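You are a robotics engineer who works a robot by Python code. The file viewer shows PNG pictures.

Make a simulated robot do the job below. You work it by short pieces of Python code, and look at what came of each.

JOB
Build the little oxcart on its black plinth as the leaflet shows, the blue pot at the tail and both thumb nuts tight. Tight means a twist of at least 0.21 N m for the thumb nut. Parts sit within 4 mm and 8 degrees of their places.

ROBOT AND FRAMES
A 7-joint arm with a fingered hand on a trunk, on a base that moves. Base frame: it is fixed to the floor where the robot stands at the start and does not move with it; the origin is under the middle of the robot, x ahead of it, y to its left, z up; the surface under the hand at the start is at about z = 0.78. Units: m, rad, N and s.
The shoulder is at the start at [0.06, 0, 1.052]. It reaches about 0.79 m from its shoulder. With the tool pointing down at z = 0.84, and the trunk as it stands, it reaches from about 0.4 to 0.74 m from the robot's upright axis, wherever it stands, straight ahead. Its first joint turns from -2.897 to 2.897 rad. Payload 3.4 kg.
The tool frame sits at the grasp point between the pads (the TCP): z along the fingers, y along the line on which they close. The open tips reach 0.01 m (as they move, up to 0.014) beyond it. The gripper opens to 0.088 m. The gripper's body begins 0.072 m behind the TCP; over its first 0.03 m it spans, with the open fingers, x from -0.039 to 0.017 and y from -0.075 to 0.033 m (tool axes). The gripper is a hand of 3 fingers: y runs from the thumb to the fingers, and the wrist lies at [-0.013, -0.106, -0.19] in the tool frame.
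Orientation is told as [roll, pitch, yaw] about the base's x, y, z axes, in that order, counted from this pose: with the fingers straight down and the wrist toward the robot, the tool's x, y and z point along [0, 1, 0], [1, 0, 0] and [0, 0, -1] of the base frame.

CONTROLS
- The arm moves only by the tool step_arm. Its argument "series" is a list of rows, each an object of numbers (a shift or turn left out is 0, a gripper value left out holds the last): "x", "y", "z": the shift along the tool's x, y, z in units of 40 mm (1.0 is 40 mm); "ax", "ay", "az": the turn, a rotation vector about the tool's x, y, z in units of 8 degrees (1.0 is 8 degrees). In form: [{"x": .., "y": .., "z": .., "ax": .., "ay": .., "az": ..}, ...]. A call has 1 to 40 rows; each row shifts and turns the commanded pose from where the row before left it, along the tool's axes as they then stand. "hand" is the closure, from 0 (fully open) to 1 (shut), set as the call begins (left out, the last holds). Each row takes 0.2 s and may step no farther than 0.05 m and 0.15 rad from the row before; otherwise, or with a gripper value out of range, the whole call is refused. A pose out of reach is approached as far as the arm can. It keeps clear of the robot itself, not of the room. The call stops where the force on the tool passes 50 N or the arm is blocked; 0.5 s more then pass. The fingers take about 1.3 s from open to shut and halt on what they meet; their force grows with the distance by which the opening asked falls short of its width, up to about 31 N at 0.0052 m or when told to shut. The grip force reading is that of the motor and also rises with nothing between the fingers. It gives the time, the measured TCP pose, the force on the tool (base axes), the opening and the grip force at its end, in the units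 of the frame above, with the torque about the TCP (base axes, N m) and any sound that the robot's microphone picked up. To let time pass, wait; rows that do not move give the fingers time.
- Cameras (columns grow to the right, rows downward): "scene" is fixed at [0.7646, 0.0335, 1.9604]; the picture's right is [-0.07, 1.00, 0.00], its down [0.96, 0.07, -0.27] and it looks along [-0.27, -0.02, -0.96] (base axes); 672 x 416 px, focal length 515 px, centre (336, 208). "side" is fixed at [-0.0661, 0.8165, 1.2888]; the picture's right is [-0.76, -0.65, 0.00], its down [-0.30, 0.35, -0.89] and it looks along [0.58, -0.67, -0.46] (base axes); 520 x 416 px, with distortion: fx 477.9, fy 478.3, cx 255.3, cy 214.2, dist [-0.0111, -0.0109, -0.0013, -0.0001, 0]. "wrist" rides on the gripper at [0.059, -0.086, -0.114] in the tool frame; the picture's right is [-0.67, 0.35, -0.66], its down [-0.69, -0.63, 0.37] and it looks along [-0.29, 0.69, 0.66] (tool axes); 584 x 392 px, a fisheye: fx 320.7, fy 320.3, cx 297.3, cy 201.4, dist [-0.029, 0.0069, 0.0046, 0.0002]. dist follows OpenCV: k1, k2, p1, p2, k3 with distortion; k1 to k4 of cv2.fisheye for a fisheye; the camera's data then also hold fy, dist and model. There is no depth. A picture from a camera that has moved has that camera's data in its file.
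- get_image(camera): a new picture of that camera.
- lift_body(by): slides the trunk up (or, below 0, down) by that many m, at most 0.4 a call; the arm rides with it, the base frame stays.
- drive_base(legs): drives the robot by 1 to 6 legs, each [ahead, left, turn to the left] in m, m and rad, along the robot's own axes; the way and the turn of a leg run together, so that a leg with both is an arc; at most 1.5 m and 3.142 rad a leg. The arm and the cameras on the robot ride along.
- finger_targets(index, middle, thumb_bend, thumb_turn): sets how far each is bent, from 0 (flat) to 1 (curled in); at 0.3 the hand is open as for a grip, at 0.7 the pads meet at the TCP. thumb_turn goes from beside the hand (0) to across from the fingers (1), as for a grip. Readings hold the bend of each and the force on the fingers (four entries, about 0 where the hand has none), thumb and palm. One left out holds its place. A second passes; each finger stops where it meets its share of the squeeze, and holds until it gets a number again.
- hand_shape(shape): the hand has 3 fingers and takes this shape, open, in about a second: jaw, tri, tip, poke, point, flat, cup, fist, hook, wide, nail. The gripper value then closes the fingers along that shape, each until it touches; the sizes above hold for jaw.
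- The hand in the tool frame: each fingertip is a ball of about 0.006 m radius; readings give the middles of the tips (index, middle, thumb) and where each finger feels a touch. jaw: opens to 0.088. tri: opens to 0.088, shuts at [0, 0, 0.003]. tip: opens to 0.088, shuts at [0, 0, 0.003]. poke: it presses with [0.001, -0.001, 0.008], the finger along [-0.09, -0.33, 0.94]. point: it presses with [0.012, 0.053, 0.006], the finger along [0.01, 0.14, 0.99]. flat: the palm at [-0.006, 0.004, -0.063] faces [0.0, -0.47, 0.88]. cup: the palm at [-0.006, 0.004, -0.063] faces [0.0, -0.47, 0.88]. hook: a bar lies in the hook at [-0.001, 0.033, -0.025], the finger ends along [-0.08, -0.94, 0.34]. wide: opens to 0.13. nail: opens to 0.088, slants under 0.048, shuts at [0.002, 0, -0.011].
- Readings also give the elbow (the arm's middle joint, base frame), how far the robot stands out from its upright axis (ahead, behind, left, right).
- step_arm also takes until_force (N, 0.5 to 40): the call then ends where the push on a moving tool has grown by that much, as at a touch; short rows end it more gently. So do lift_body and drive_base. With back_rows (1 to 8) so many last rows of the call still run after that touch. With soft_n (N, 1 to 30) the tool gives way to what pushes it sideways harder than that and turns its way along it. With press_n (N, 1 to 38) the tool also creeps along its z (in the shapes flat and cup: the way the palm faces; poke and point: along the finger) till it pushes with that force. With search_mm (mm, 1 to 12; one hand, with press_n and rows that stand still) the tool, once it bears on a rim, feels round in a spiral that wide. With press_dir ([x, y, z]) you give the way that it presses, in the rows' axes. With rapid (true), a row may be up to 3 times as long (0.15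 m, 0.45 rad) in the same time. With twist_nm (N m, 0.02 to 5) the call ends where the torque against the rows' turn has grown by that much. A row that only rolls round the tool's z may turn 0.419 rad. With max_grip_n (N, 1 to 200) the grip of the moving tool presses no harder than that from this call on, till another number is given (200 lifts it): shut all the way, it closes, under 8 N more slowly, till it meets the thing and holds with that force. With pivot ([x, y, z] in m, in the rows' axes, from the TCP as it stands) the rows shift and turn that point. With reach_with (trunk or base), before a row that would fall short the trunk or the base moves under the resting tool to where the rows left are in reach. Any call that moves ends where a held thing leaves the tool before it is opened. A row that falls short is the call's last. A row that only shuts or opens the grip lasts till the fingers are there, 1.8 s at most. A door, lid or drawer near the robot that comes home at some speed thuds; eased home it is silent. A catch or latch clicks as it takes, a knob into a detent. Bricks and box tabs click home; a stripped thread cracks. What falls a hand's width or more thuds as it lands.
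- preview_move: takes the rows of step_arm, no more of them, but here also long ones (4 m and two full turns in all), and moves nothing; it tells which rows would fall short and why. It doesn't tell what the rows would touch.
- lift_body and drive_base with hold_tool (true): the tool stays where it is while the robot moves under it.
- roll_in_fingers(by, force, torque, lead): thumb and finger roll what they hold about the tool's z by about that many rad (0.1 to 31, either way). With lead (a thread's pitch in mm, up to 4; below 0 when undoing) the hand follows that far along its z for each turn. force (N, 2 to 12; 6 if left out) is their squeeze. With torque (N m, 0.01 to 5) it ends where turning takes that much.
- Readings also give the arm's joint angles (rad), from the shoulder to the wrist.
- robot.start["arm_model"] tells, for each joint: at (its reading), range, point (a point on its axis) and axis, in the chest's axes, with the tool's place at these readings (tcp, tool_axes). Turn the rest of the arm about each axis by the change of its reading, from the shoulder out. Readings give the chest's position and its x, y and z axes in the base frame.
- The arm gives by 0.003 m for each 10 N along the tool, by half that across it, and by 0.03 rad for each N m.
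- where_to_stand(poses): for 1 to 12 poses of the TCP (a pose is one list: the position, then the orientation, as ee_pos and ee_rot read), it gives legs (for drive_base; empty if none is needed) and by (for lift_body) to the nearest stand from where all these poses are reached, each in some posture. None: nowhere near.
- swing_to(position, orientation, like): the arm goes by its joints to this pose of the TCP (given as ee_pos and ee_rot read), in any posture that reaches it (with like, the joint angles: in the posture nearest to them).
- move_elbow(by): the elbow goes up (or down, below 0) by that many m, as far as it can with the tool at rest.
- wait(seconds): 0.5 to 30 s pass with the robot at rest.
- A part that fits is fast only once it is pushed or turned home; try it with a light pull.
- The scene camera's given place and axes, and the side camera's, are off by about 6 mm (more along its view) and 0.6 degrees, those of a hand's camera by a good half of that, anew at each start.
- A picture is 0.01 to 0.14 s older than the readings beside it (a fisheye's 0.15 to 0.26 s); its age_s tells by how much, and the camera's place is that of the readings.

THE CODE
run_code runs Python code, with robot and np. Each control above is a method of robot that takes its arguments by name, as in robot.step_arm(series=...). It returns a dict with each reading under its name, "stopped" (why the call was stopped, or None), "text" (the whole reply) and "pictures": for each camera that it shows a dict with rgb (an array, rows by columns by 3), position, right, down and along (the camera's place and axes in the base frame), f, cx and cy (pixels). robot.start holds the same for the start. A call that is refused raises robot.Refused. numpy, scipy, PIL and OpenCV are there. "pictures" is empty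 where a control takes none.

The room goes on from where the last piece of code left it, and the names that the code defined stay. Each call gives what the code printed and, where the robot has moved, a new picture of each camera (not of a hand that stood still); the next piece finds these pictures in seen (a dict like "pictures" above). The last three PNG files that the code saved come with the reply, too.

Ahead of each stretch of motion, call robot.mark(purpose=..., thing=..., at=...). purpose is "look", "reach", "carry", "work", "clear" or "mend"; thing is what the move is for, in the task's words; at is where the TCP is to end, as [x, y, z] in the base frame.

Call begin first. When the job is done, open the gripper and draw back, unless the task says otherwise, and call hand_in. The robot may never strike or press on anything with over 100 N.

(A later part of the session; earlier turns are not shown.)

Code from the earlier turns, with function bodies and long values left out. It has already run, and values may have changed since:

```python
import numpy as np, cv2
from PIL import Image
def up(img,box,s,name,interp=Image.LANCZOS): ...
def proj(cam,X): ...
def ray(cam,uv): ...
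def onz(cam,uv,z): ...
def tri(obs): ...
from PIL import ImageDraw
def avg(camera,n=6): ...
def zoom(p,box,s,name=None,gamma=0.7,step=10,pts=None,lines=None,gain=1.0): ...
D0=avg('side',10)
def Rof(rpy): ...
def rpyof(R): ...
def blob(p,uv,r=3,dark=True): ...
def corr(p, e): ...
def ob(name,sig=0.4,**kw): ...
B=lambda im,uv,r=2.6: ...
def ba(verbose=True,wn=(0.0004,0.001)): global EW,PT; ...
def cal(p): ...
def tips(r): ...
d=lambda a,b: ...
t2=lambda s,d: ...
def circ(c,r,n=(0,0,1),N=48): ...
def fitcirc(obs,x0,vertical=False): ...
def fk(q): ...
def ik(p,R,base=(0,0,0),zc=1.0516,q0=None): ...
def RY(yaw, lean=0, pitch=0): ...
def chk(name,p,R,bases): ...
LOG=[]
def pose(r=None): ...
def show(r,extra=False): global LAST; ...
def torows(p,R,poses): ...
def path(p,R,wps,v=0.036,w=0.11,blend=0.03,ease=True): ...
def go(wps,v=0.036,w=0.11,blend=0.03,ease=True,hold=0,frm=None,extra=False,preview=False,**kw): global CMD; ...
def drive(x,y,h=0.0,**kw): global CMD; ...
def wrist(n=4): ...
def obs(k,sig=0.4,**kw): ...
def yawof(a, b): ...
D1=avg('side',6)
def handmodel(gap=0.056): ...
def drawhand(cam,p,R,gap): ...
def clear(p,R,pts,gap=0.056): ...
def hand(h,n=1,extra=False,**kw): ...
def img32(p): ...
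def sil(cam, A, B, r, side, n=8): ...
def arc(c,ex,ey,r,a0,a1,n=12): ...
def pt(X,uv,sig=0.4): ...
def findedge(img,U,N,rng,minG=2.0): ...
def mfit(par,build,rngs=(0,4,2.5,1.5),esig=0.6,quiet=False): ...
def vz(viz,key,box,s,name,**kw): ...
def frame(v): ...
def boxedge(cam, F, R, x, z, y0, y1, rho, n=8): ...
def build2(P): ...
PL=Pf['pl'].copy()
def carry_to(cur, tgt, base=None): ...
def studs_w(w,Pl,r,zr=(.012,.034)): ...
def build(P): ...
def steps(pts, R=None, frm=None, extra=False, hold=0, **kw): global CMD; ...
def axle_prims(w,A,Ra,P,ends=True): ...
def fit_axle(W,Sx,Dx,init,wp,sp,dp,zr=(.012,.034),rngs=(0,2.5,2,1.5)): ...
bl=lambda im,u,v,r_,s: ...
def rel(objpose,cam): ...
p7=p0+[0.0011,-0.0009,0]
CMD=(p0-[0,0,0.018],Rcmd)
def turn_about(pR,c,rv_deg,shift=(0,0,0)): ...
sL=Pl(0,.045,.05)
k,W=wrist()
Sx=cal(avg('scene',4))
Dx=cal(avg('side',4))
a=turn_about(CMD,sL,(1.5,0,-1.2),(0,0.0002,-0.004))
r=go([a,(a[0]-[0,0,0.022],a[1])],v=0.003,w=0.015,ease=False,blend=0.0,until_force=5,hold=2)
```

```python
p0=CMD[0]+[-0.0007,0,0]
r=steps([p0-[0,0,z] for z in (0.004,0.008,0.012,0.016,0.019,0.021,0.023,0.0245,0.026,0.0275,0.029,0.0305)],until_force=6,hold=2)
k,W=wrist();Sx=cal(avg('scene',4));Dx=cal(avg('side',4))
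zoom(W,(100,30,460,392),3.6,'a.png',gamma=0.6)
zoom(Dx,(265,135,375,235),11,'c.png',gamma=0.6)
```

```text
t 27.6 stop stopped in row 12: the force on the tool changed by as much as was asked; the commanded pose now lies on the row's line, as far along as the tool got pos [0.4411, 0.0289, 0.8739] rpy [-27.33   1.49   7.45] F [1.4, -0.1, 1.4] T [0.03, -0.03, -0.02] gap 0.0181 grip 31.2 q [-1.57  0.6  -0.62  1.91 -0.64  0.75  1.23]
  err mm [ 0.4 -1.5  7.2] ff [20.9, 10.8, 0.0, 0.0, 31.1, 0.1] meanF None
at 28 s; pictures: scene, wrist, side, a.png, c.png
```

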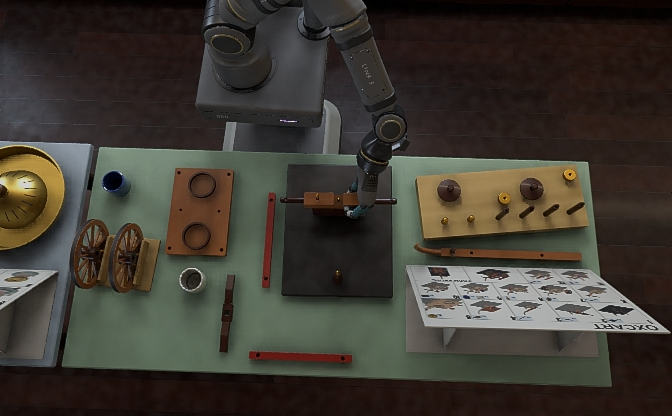

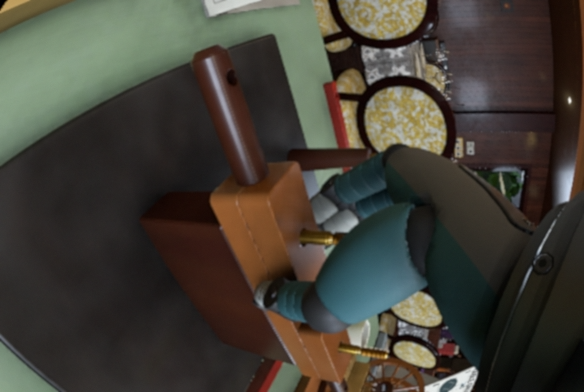

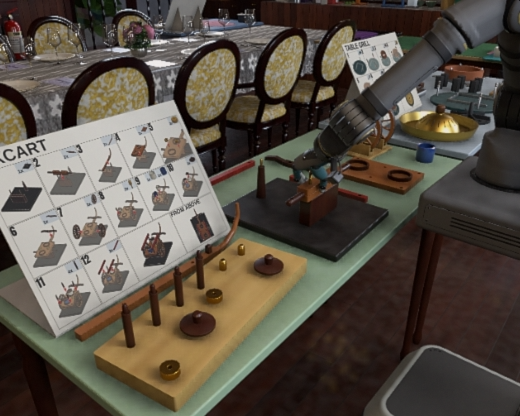

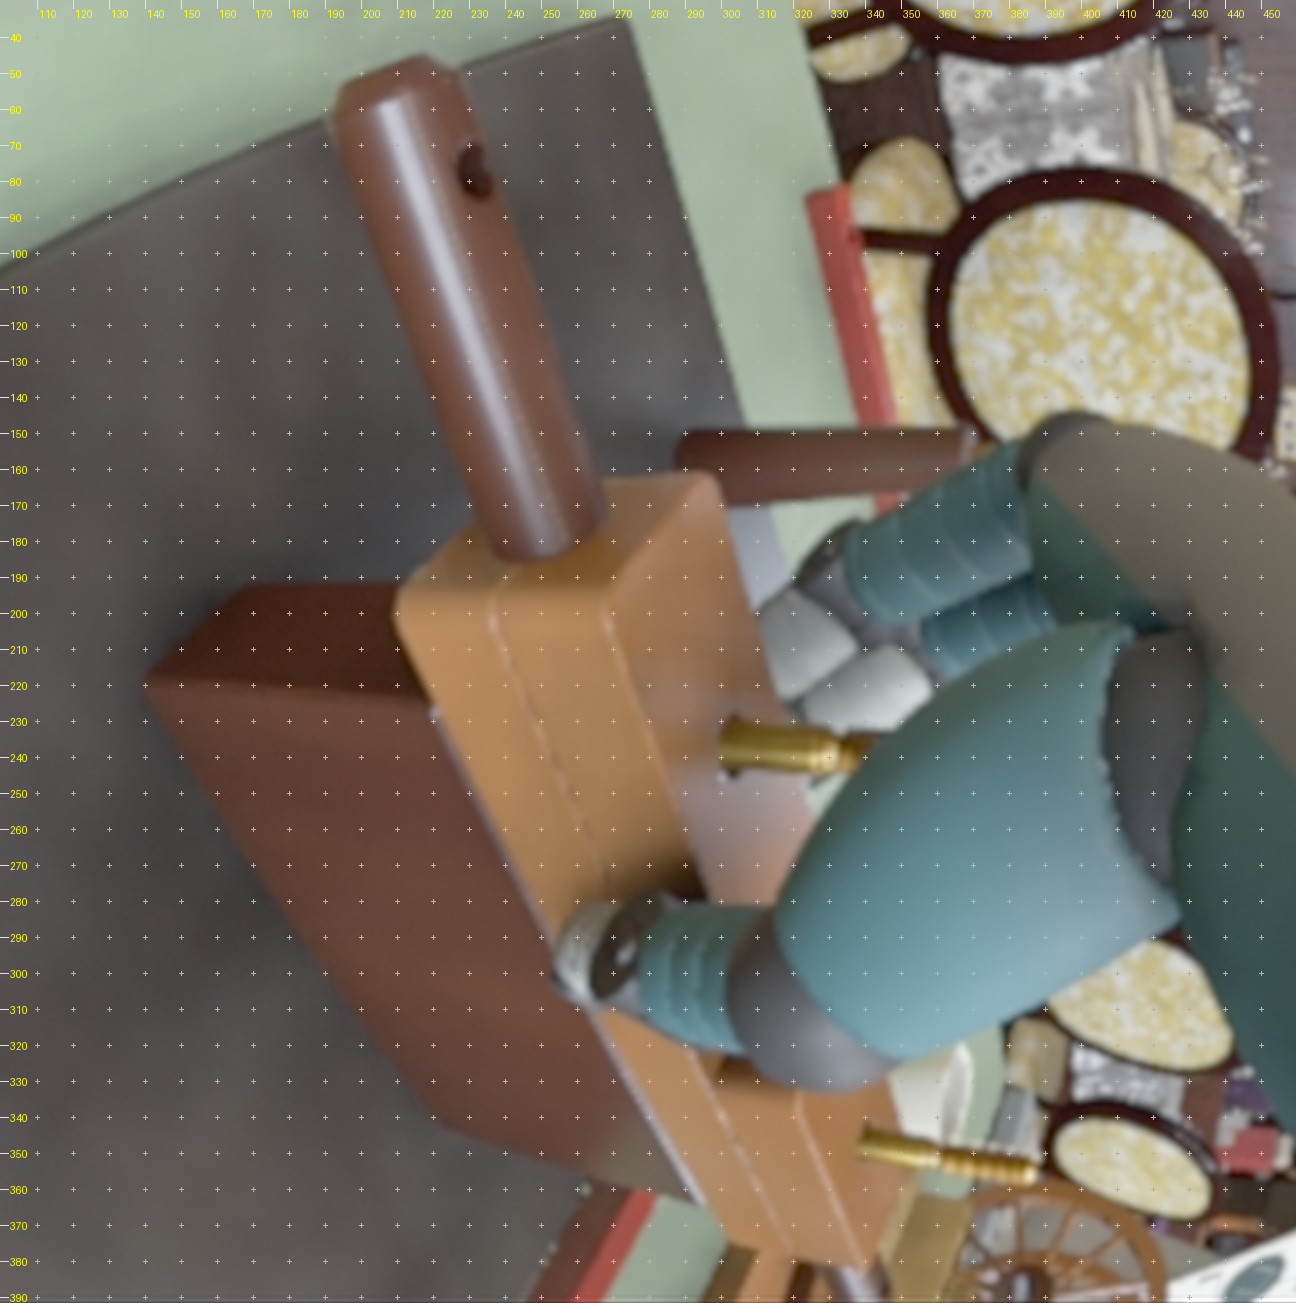

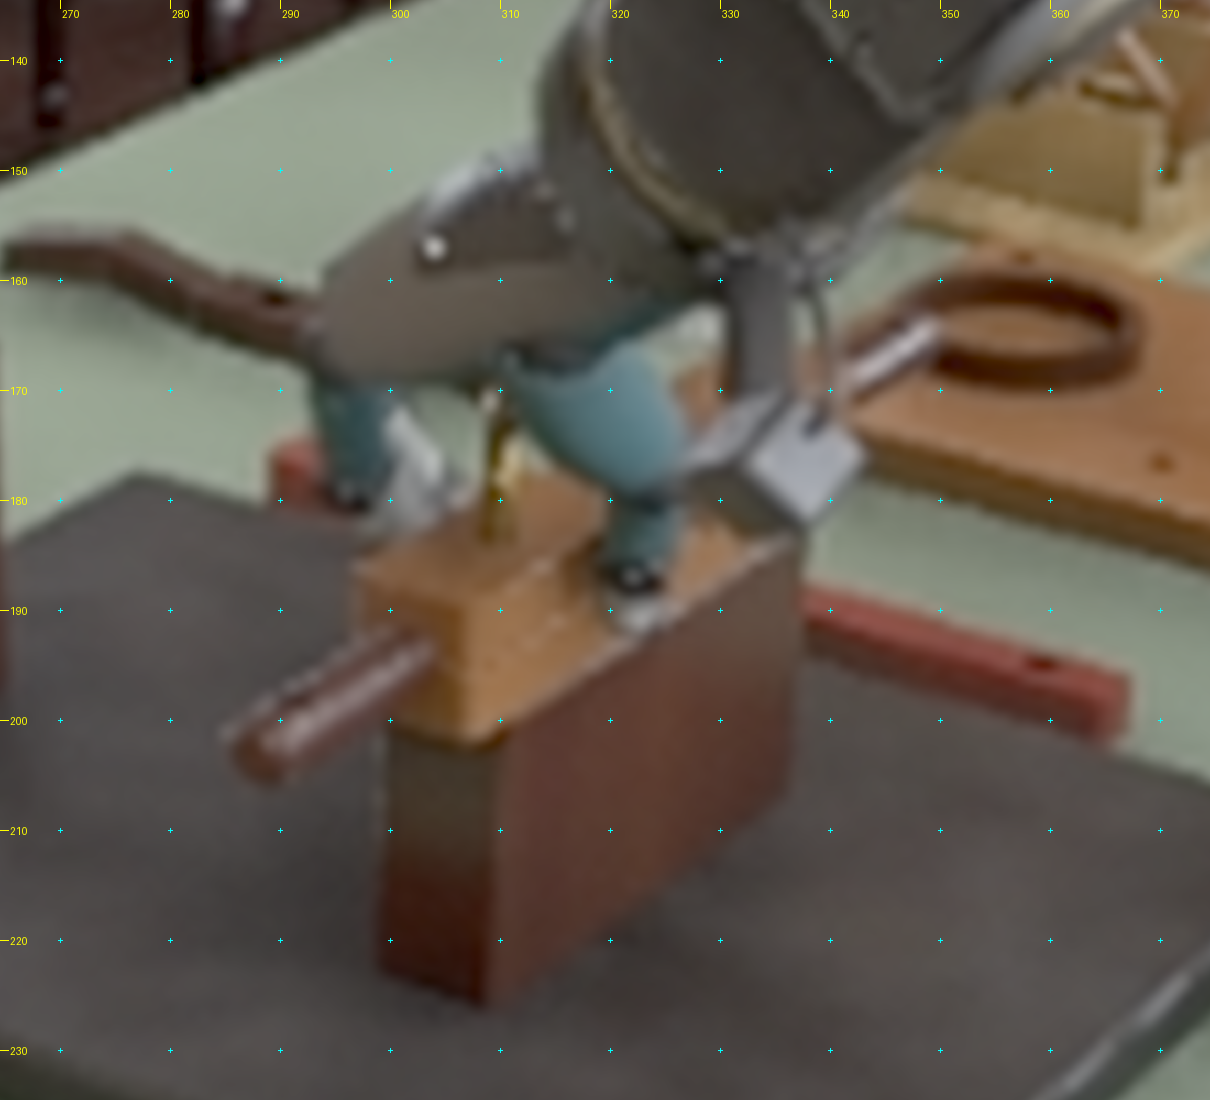

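```python
def rect(cam,O,e1,e2,r1,r2,res=0.00015,name=None,gamma=0.55,grid=0.01):
    a=np.arange(r1[0],r1[1],res);b=np.arange(r2[0],r2[1],res);Aa,Bb=np.meshgrid(a,b)
    X=np.array(O)+Aa[...,None]*np.array(e1)+Bb[...,None]*np.array(e2);U=proj(cam,X.reshape(-1,3)).reshape(*Aa.shape,2).astype(np.float32)
    im=cv2.remap(img32(cam).astype(np.float32),U[...,0],U[...,1],cv2.INTER_CUBIC);I=Image.fromarray((np.clip(im/255,0,1)**gamma*255).astype(np.uint8));d_=ImageDraw.Draw(I)
    for x in np.arange(np.ceil(r1[0]/grid)*grid,r1[1],grid):
        X_=(x-r1[0])/res;d_.text((X_+2,0),'%d'%round(x*1000),fill=(255,255,0))
        for y in np.arange(np.ceil(r2[0]/grid)*grid,r2[1],grid):
            Y_=(y-r2[0])/res;d_.line([(X_-3,Y_),(X_+3,Y_)],fill=(0,255,255));d_.line([(X_,Y_-3),(X_,Y_+3)],fill=(0,255,255))
    for y in np.arange(np.ceil(r2[0]/grid)*grid,r2[1],grid): d_.text((0,(y-r2[0])/res-5),'%d'%round(y*1000),fill=(255,255,0))
    if name: I.save(name)
    return I
p,R=pose(robot.start);rect(cal(D0),p+R@[0.004,0,0],R[:,1],R[:,2],(-0.13,0.08),(-0.17,0.02),0.0002,'a.png')
p,R=pose(LOG[1]);rect(cal(D1),p+R@[0.004,0,0],R[:,1],R[:,2],(-0.13,0.08),(-0.17,0.02),0.0002,'b.png')
p,R=pose();rect(Dx,p+R@[0.004,0,0],R[:,1],R[:,2],(-0.13,0.08),(-0.17,0.02),0.0002,'c.png')
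```

```text
at 28 s; pictures: a.png, b.png, c.png
```

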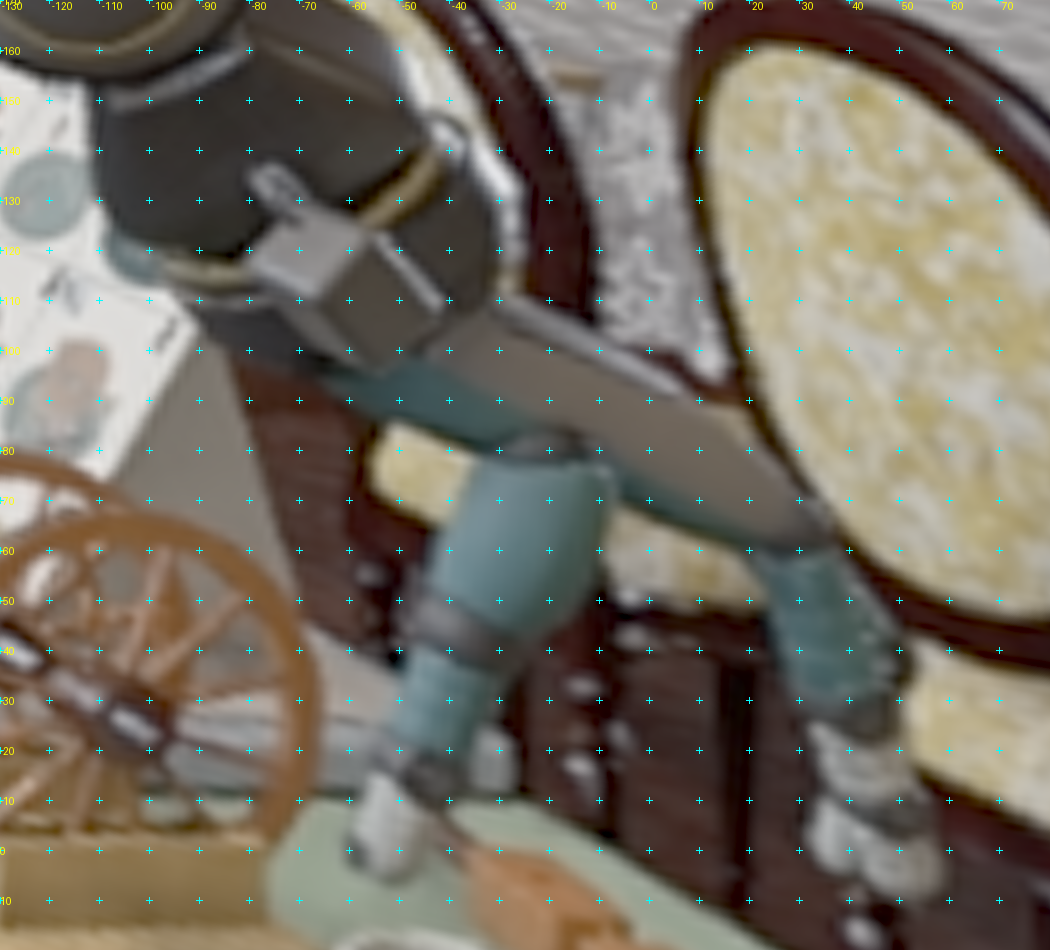

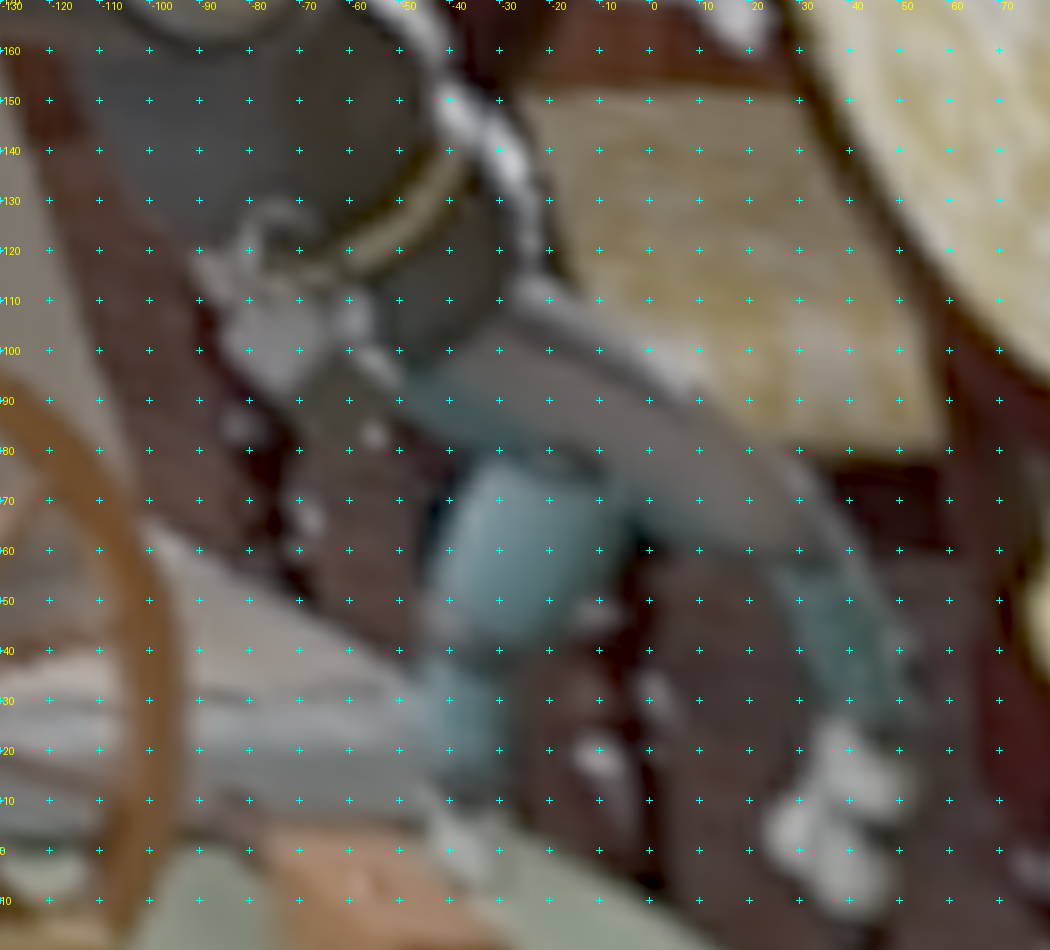

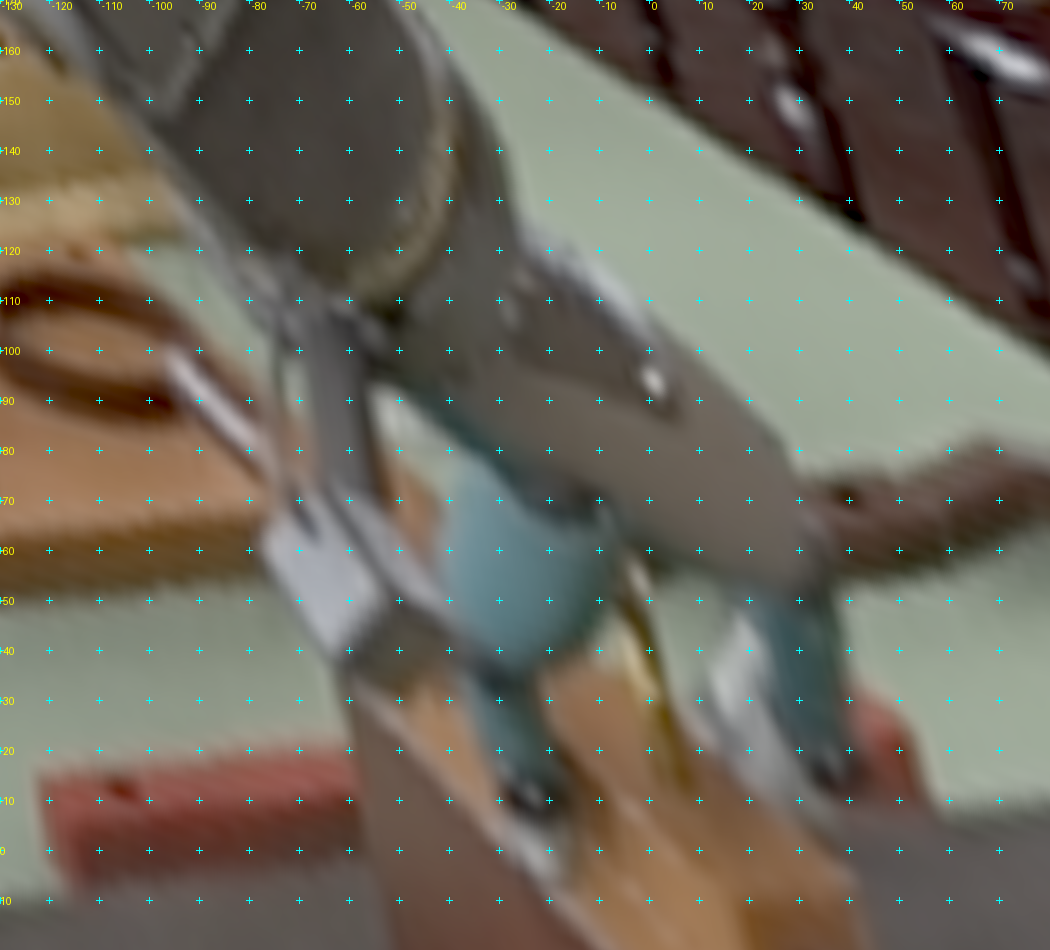

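```python
bs=[(0.0,0.0,0),(0.0,0.06,0),(0.02,0.08,0),(0.0,0.06,0,0.95)]
chk('pole',(0.515,0.386,0.79),RY(2.3),bs)
chk('poleP',(0.528,0.009,0.885),RY(93.2),bs)
chk('deck',(0.465,-0.321,0.80),RY(2.5),bs)
chk('deckP',(0.44,0.005,0.91),RY(3.2),bs)
chk('nut2',(0.32,0.535,0.815),RY(45),bs)
chk('nutR',(0.443,-0.04,0.915),RY(0),bs)
chk('nutL',(0.438,0.05,0.915),RY(0),bs)
robot.mark(purpose='clear',thing='axle beam',at=[0.441,0.04,0.97])
CMD=None;p,R=pose()
r=hand(0.5)
r=go([(p+[0,0.003,0.055],R),((0.45,0.05,0.985),RY(3,10))],v=0.03,blend=0.02)
```

```text
pole (0.0, 0.0, 0) [-0.82  1.07 -0.01  1.18 -0.86  0.58  1.44] 0.0 0.0
pole (0.0, 0.06, 0) [-0.74  0.92 -0.02  1.46 -1.04  0.44  1.59] 0.0 0.0
pole (0.02, 0.08, 0) [-0.74  0.84 -0.02  1.62 -1.21  0.41  1.76] 0.0 0.0
pole (0.0, 0.06, 0, 0.95) [-0.73  0.69  0.    1.49 -0.78  0.58  1.27] 0.0 0.0
poleP (0.0, 0.0, 0) [ 0.24  0.81  0.07  1.31  0.6   1.26 -2.07] 0.0 0.0
poleP (0.0, 0.06, 0) [ 0.28  0.87 -0.04  1.2  -2.5  -1.38  0.98] 0.0 0.0
poleP (0.02, 0.08, 0) [ 0.33  0.82 -0.04  1.29 -2.52 -1.38  0.92] 0.0 0.0
poleP (0.0, 0.06, 0, 0.95) [-2.25 -1.47 -1.29  1.08 -0.96  1.72 -1.28] 0.0 0.0
deck (0.0, 0.0, 0) [ 0.91  0.85  0.08  1.56  1.    0.53 -1.74] 0.0 0.0
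deck (0.0, 0.06, 0) [ 0.98  1.    0.08  1.27  0.82  0.66 -1.6 ] 0.0 0.0
deck (0.02, 0.08, 0) [ 1.03  1.02  0.07  1.23  0.8   0.7  -1.62] 0.0 0.0
deck (0.0, 0.06, 0, 0.95) [ 0.96  0.79  0.06  1.28  0.7   0.8  -1.4 ] 0.0 0.0
deckP (0.0, 0.0, 0) [ 0.08  0.04  0.04  2.38  0.67  0.1  -0.75] 0.0 0.0
deckP (0.0, 0.06, 0) [ 0.28  0.07  0.02  2.35  1.06  0.21 -1.31] 0.0 0.0
deckP (0.02, 0.08, 0) [ 0.36  0.02  0.01  2.4   1.14  0.26 -1.46] 0.0 0.0
deckP (0.0, 0.06, 0, 0.95) [ 0.24 -0.16 -0.01  2.21  0.39  0.5  -0.6 ] 0.0 0.0
nut2 (0.0, 0.0, 0) [-1.17  0.94 -0.    1.32 -0.72  0.35  1.  ] 0.0 0.0
nut2 (0.0, 0.06, 0) [-1.14  0.77 -0.03  1.65 -1.05  0.21  1.31] 0.0 0.0
nut2 (0.02, 0.08, 0) [-1.13  0.7   0.    1.79 -1.38  0.21  1.66] 0.0 0.0
nut2 (0.0, 0.06, 0, 0.95) [-1.09  0.54  0.03  1.64 -0.57  0.39  0.79] 0.0 0.0
nutR (0.0, 0.0, 0) [ 0.21  0.04  0.03  2.35  0.81  0.15 -0.95] 0.0 0.0
nutR (0.0, 0.06, 0) [ 0.41  0.1   0.02  2.29  1.01  0.27 -1.3 ] 0.0 0.0
nutR (0.02, 0.08, 0) [ 0.49  0.07  0.01  2.33  1.07  0.32 -1.44] 0.0 0.0
nutR (0.0, 0.06, 0, 0.95) [ 0.37 -0.11 -0.01  2.15  0.45  0.54 -0.7 ] 0.0 0.0
nutL (0.0, 0.0, 0) [-0.12  0.02  0.02  2.38 -0.72  0.13  0.83] 0.0 0.0
nutL (0.0, 0.06, 0) [ 0.1   0.01  0.02  2.39  0.48  0.1  -0.54] 0.0 0.0
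nutL (0.02, 0.08, 0) [ 0.15 -0.05 -0.01  2.46  0.83  0.13 -0.96] 0.0 0.0
nutL (0.0, 0.06, 0, 0.95) [ 0.07 -0.21 -0.    2.24  0.1   0.47 -0.16] 0.0 0.0
t 29.1 stop None pos [0.4406, 0.0288, 0.8735] rpy [-27.33   1.49   7.45] F [-1.2, 0.2, -0.4] T [0.01, 0.03, -0.02] gap 0.0443 grip 0.1 q [-1.57  0.6  -0.62  1.91 -0.64  0.75  1.23]
t 31.1 stop None pos [0.4492, 0.0491, 0.9844] rpy [-9.85  0.11  2.75] F [0.0, 0.9, -0.6] T [-0.01, -0.03, -0.02] gap 0.0443 grip 0.0 q [-1.56  0.25 -0.66  1.89 -0.6   0.83  1.2 ]
  rows 7 err mm [-0.8 -0.9 -0.6] deg [ 0.14  0.12 -0.25]
at 31 s; pictures: scene, wrist, side
```

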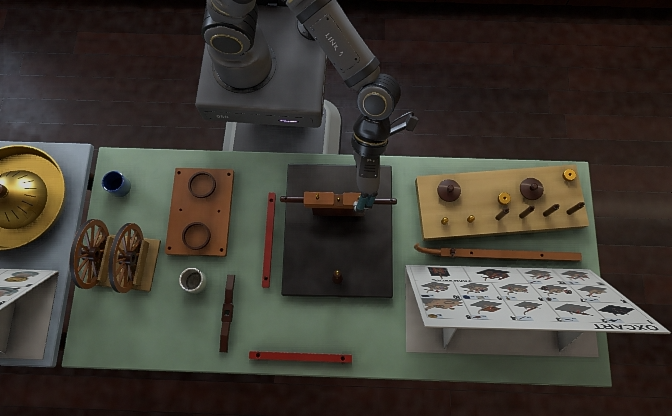

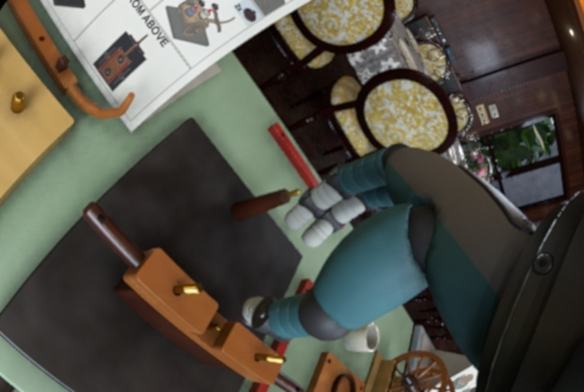

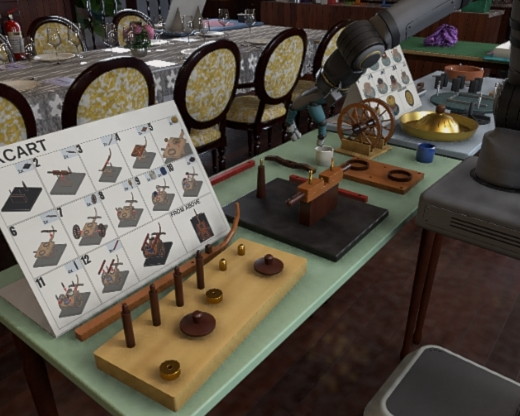

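```python
k,W=wrist();Sx=cal(avg('scene',6));Dx=cal(avg('side',6));print(k)
Pl,Rp=frame(np.r_[PL[:3],0,0,PL[3]])
zoom(W,(70,170,330,392),5.5,'a.png',gamma=0.6,pts=proj(W,[Pl(0,0,.026),Pl(0,0,.015),Pl(.16,0,.0335),Pl(0,.045,.058),Pl(0,-.045,.058)]))
zoom(Sx,(275,160,405,300),9,'b.png',gamma=0.6,pts=proj(Sx,[Pl(0,0,.026),Pl(.16,0,.0335)]))
zoom(Dx,(245,145,365,230),12,'c.png',gamma=0.6,pts=proj(Dx,[Pl(0,0,.026),Pl(.16,0,.0335)]))
```

```text
W12
at 31 s; pictures: a.png, b.png, c.png
```

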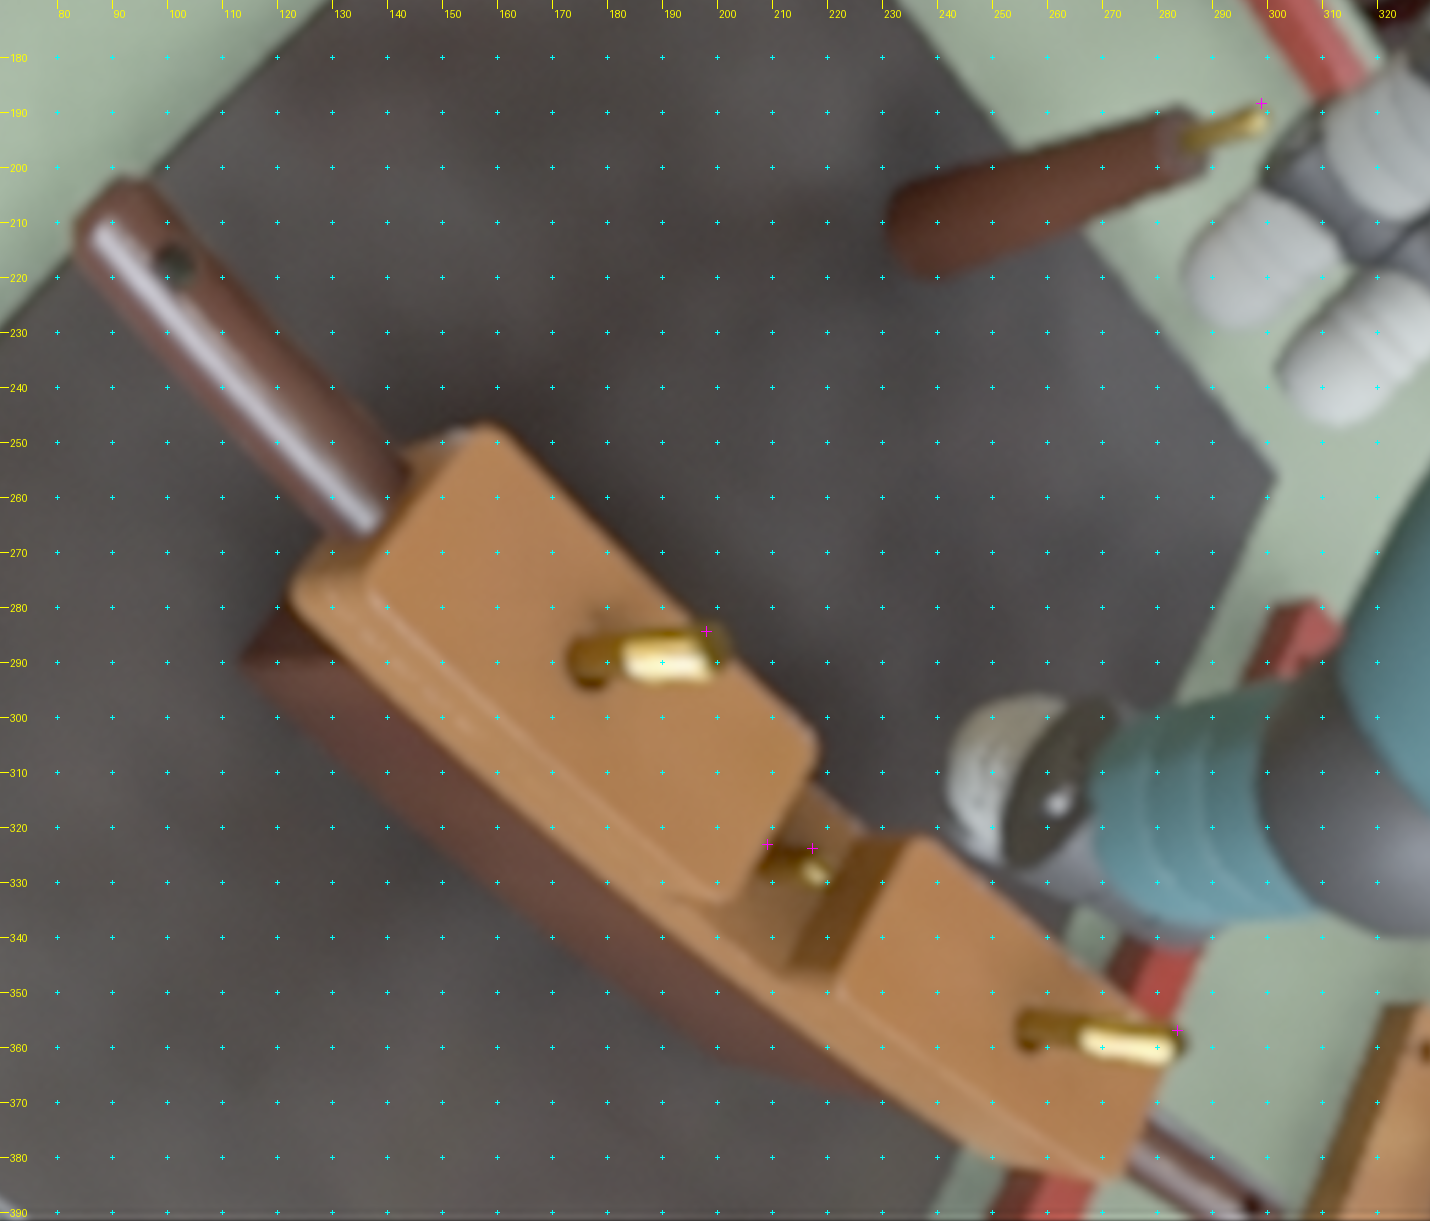

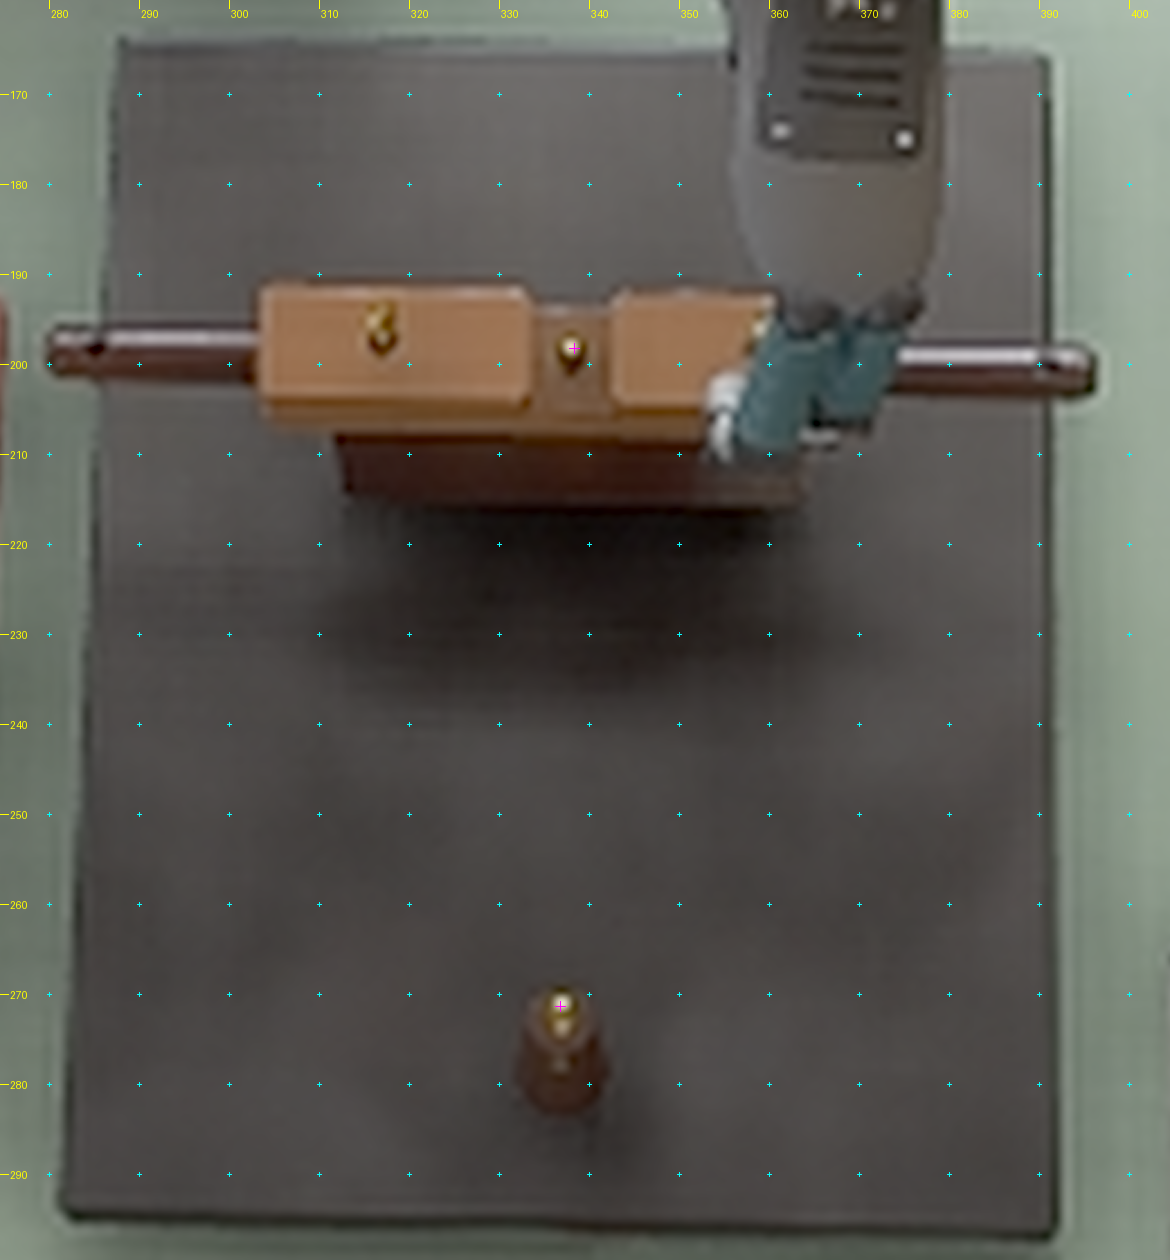

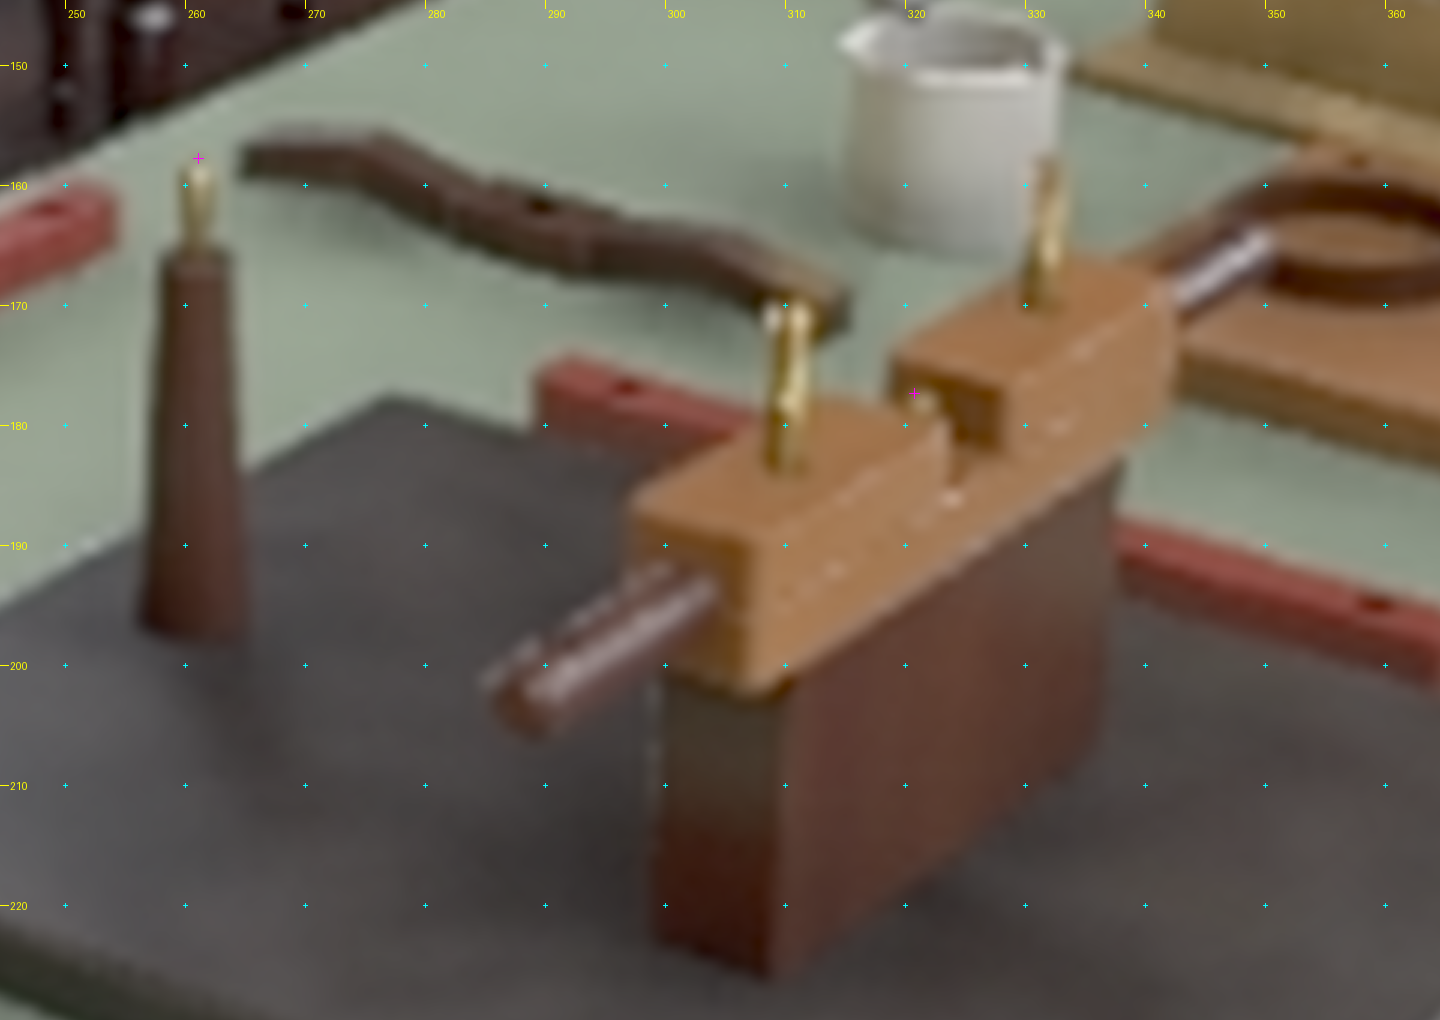

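```python
def chkpath(wps,base,zc,q0=None,p0=None):
    q=q0
    for p,R in wps:
        q,e,a=ik(p,R,base,zc,q);print(np.round(p,3),np.round(q,2),round(e,1),round(a,1),'elbow',np.round(fk(q)[2][3]+[base[0],base[1],zc],2))
    return q
for zc in (0.97,):
    chkpath([((0.515,0.386,0.79),RY(2.3)),((0.51,0.33,0.95),RY(10)),((0.52,0.15,0.96),RY(45)),((0.528,0.009,0.95),RY(93)),((0.528,0.009,0.885),RY(93))],(0.01,0.06,0),zc)
robot.mark(purpose='reach',thing='pole',at=[0.514,0.386,0.79])
r=drive(0.01,0.06)
k,W=wrist();Sx=cal(avg('scene',8));Dx=cal(avg('side',8));SA,DA=Sx,Dx;print(k)
zoom(W,(0,0,400,392),3.6,'a.png',gamma=0.6,pts=proj(W,[PT[n] for n in PT]))
zoom(Sx,(275,160,405,300),9,'b.png',gamma=0.6)
```

```text
[0.515 0.386 0.79 ] [-0.74  0.71 -0.    1.54 -0.85  0.54  1.37] 0.0 0.0 elbow [0.21 0.19 1.15]
[0.51 0.33 0.95] [-0.61  0.3   0.01  1.61 -0.43  0.68  0.7 ] 0.0 0.0 elbow [0.16 0.12 1.21]
[0.52 0.15 0.96] [-0.02  0.17  0.    1.73  0.6   0.83 -1.09] 0.0 0.0 elbow [0.15 0.06 1.22]
[0.528 0.009 0.95 ] [ 0.32  0.67  0.01  1.06  0.6   1.66 -1.96] 0.0 0.0 elbow [0.25 0.   1.15]
[0.528 0.009 0.885] [ 0.32  0.71  0.    1.2   0.6   1.51 -2.06] 0.0 0.0 elbow [ 0.26 -0.    1.15]
t 33.5 stop None pos [0.3906, 0.3568, 0.9844] rpy [-9.85  0.11  2.46] F [0.6, 0.5, 0.8] T [-0.02, 0.03, 0.02] gap 0.0443 grip 0.0 q [-1.56  0.25 -0.66  1.89 -0.6   0.83  1.2 ]
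  base [0.0126, 0.0655, -0.001] chest [0.0109, 0.0658, 1.052]
W13
at 34 s; pictures: scene, wrist, side, a.png, b.png
```

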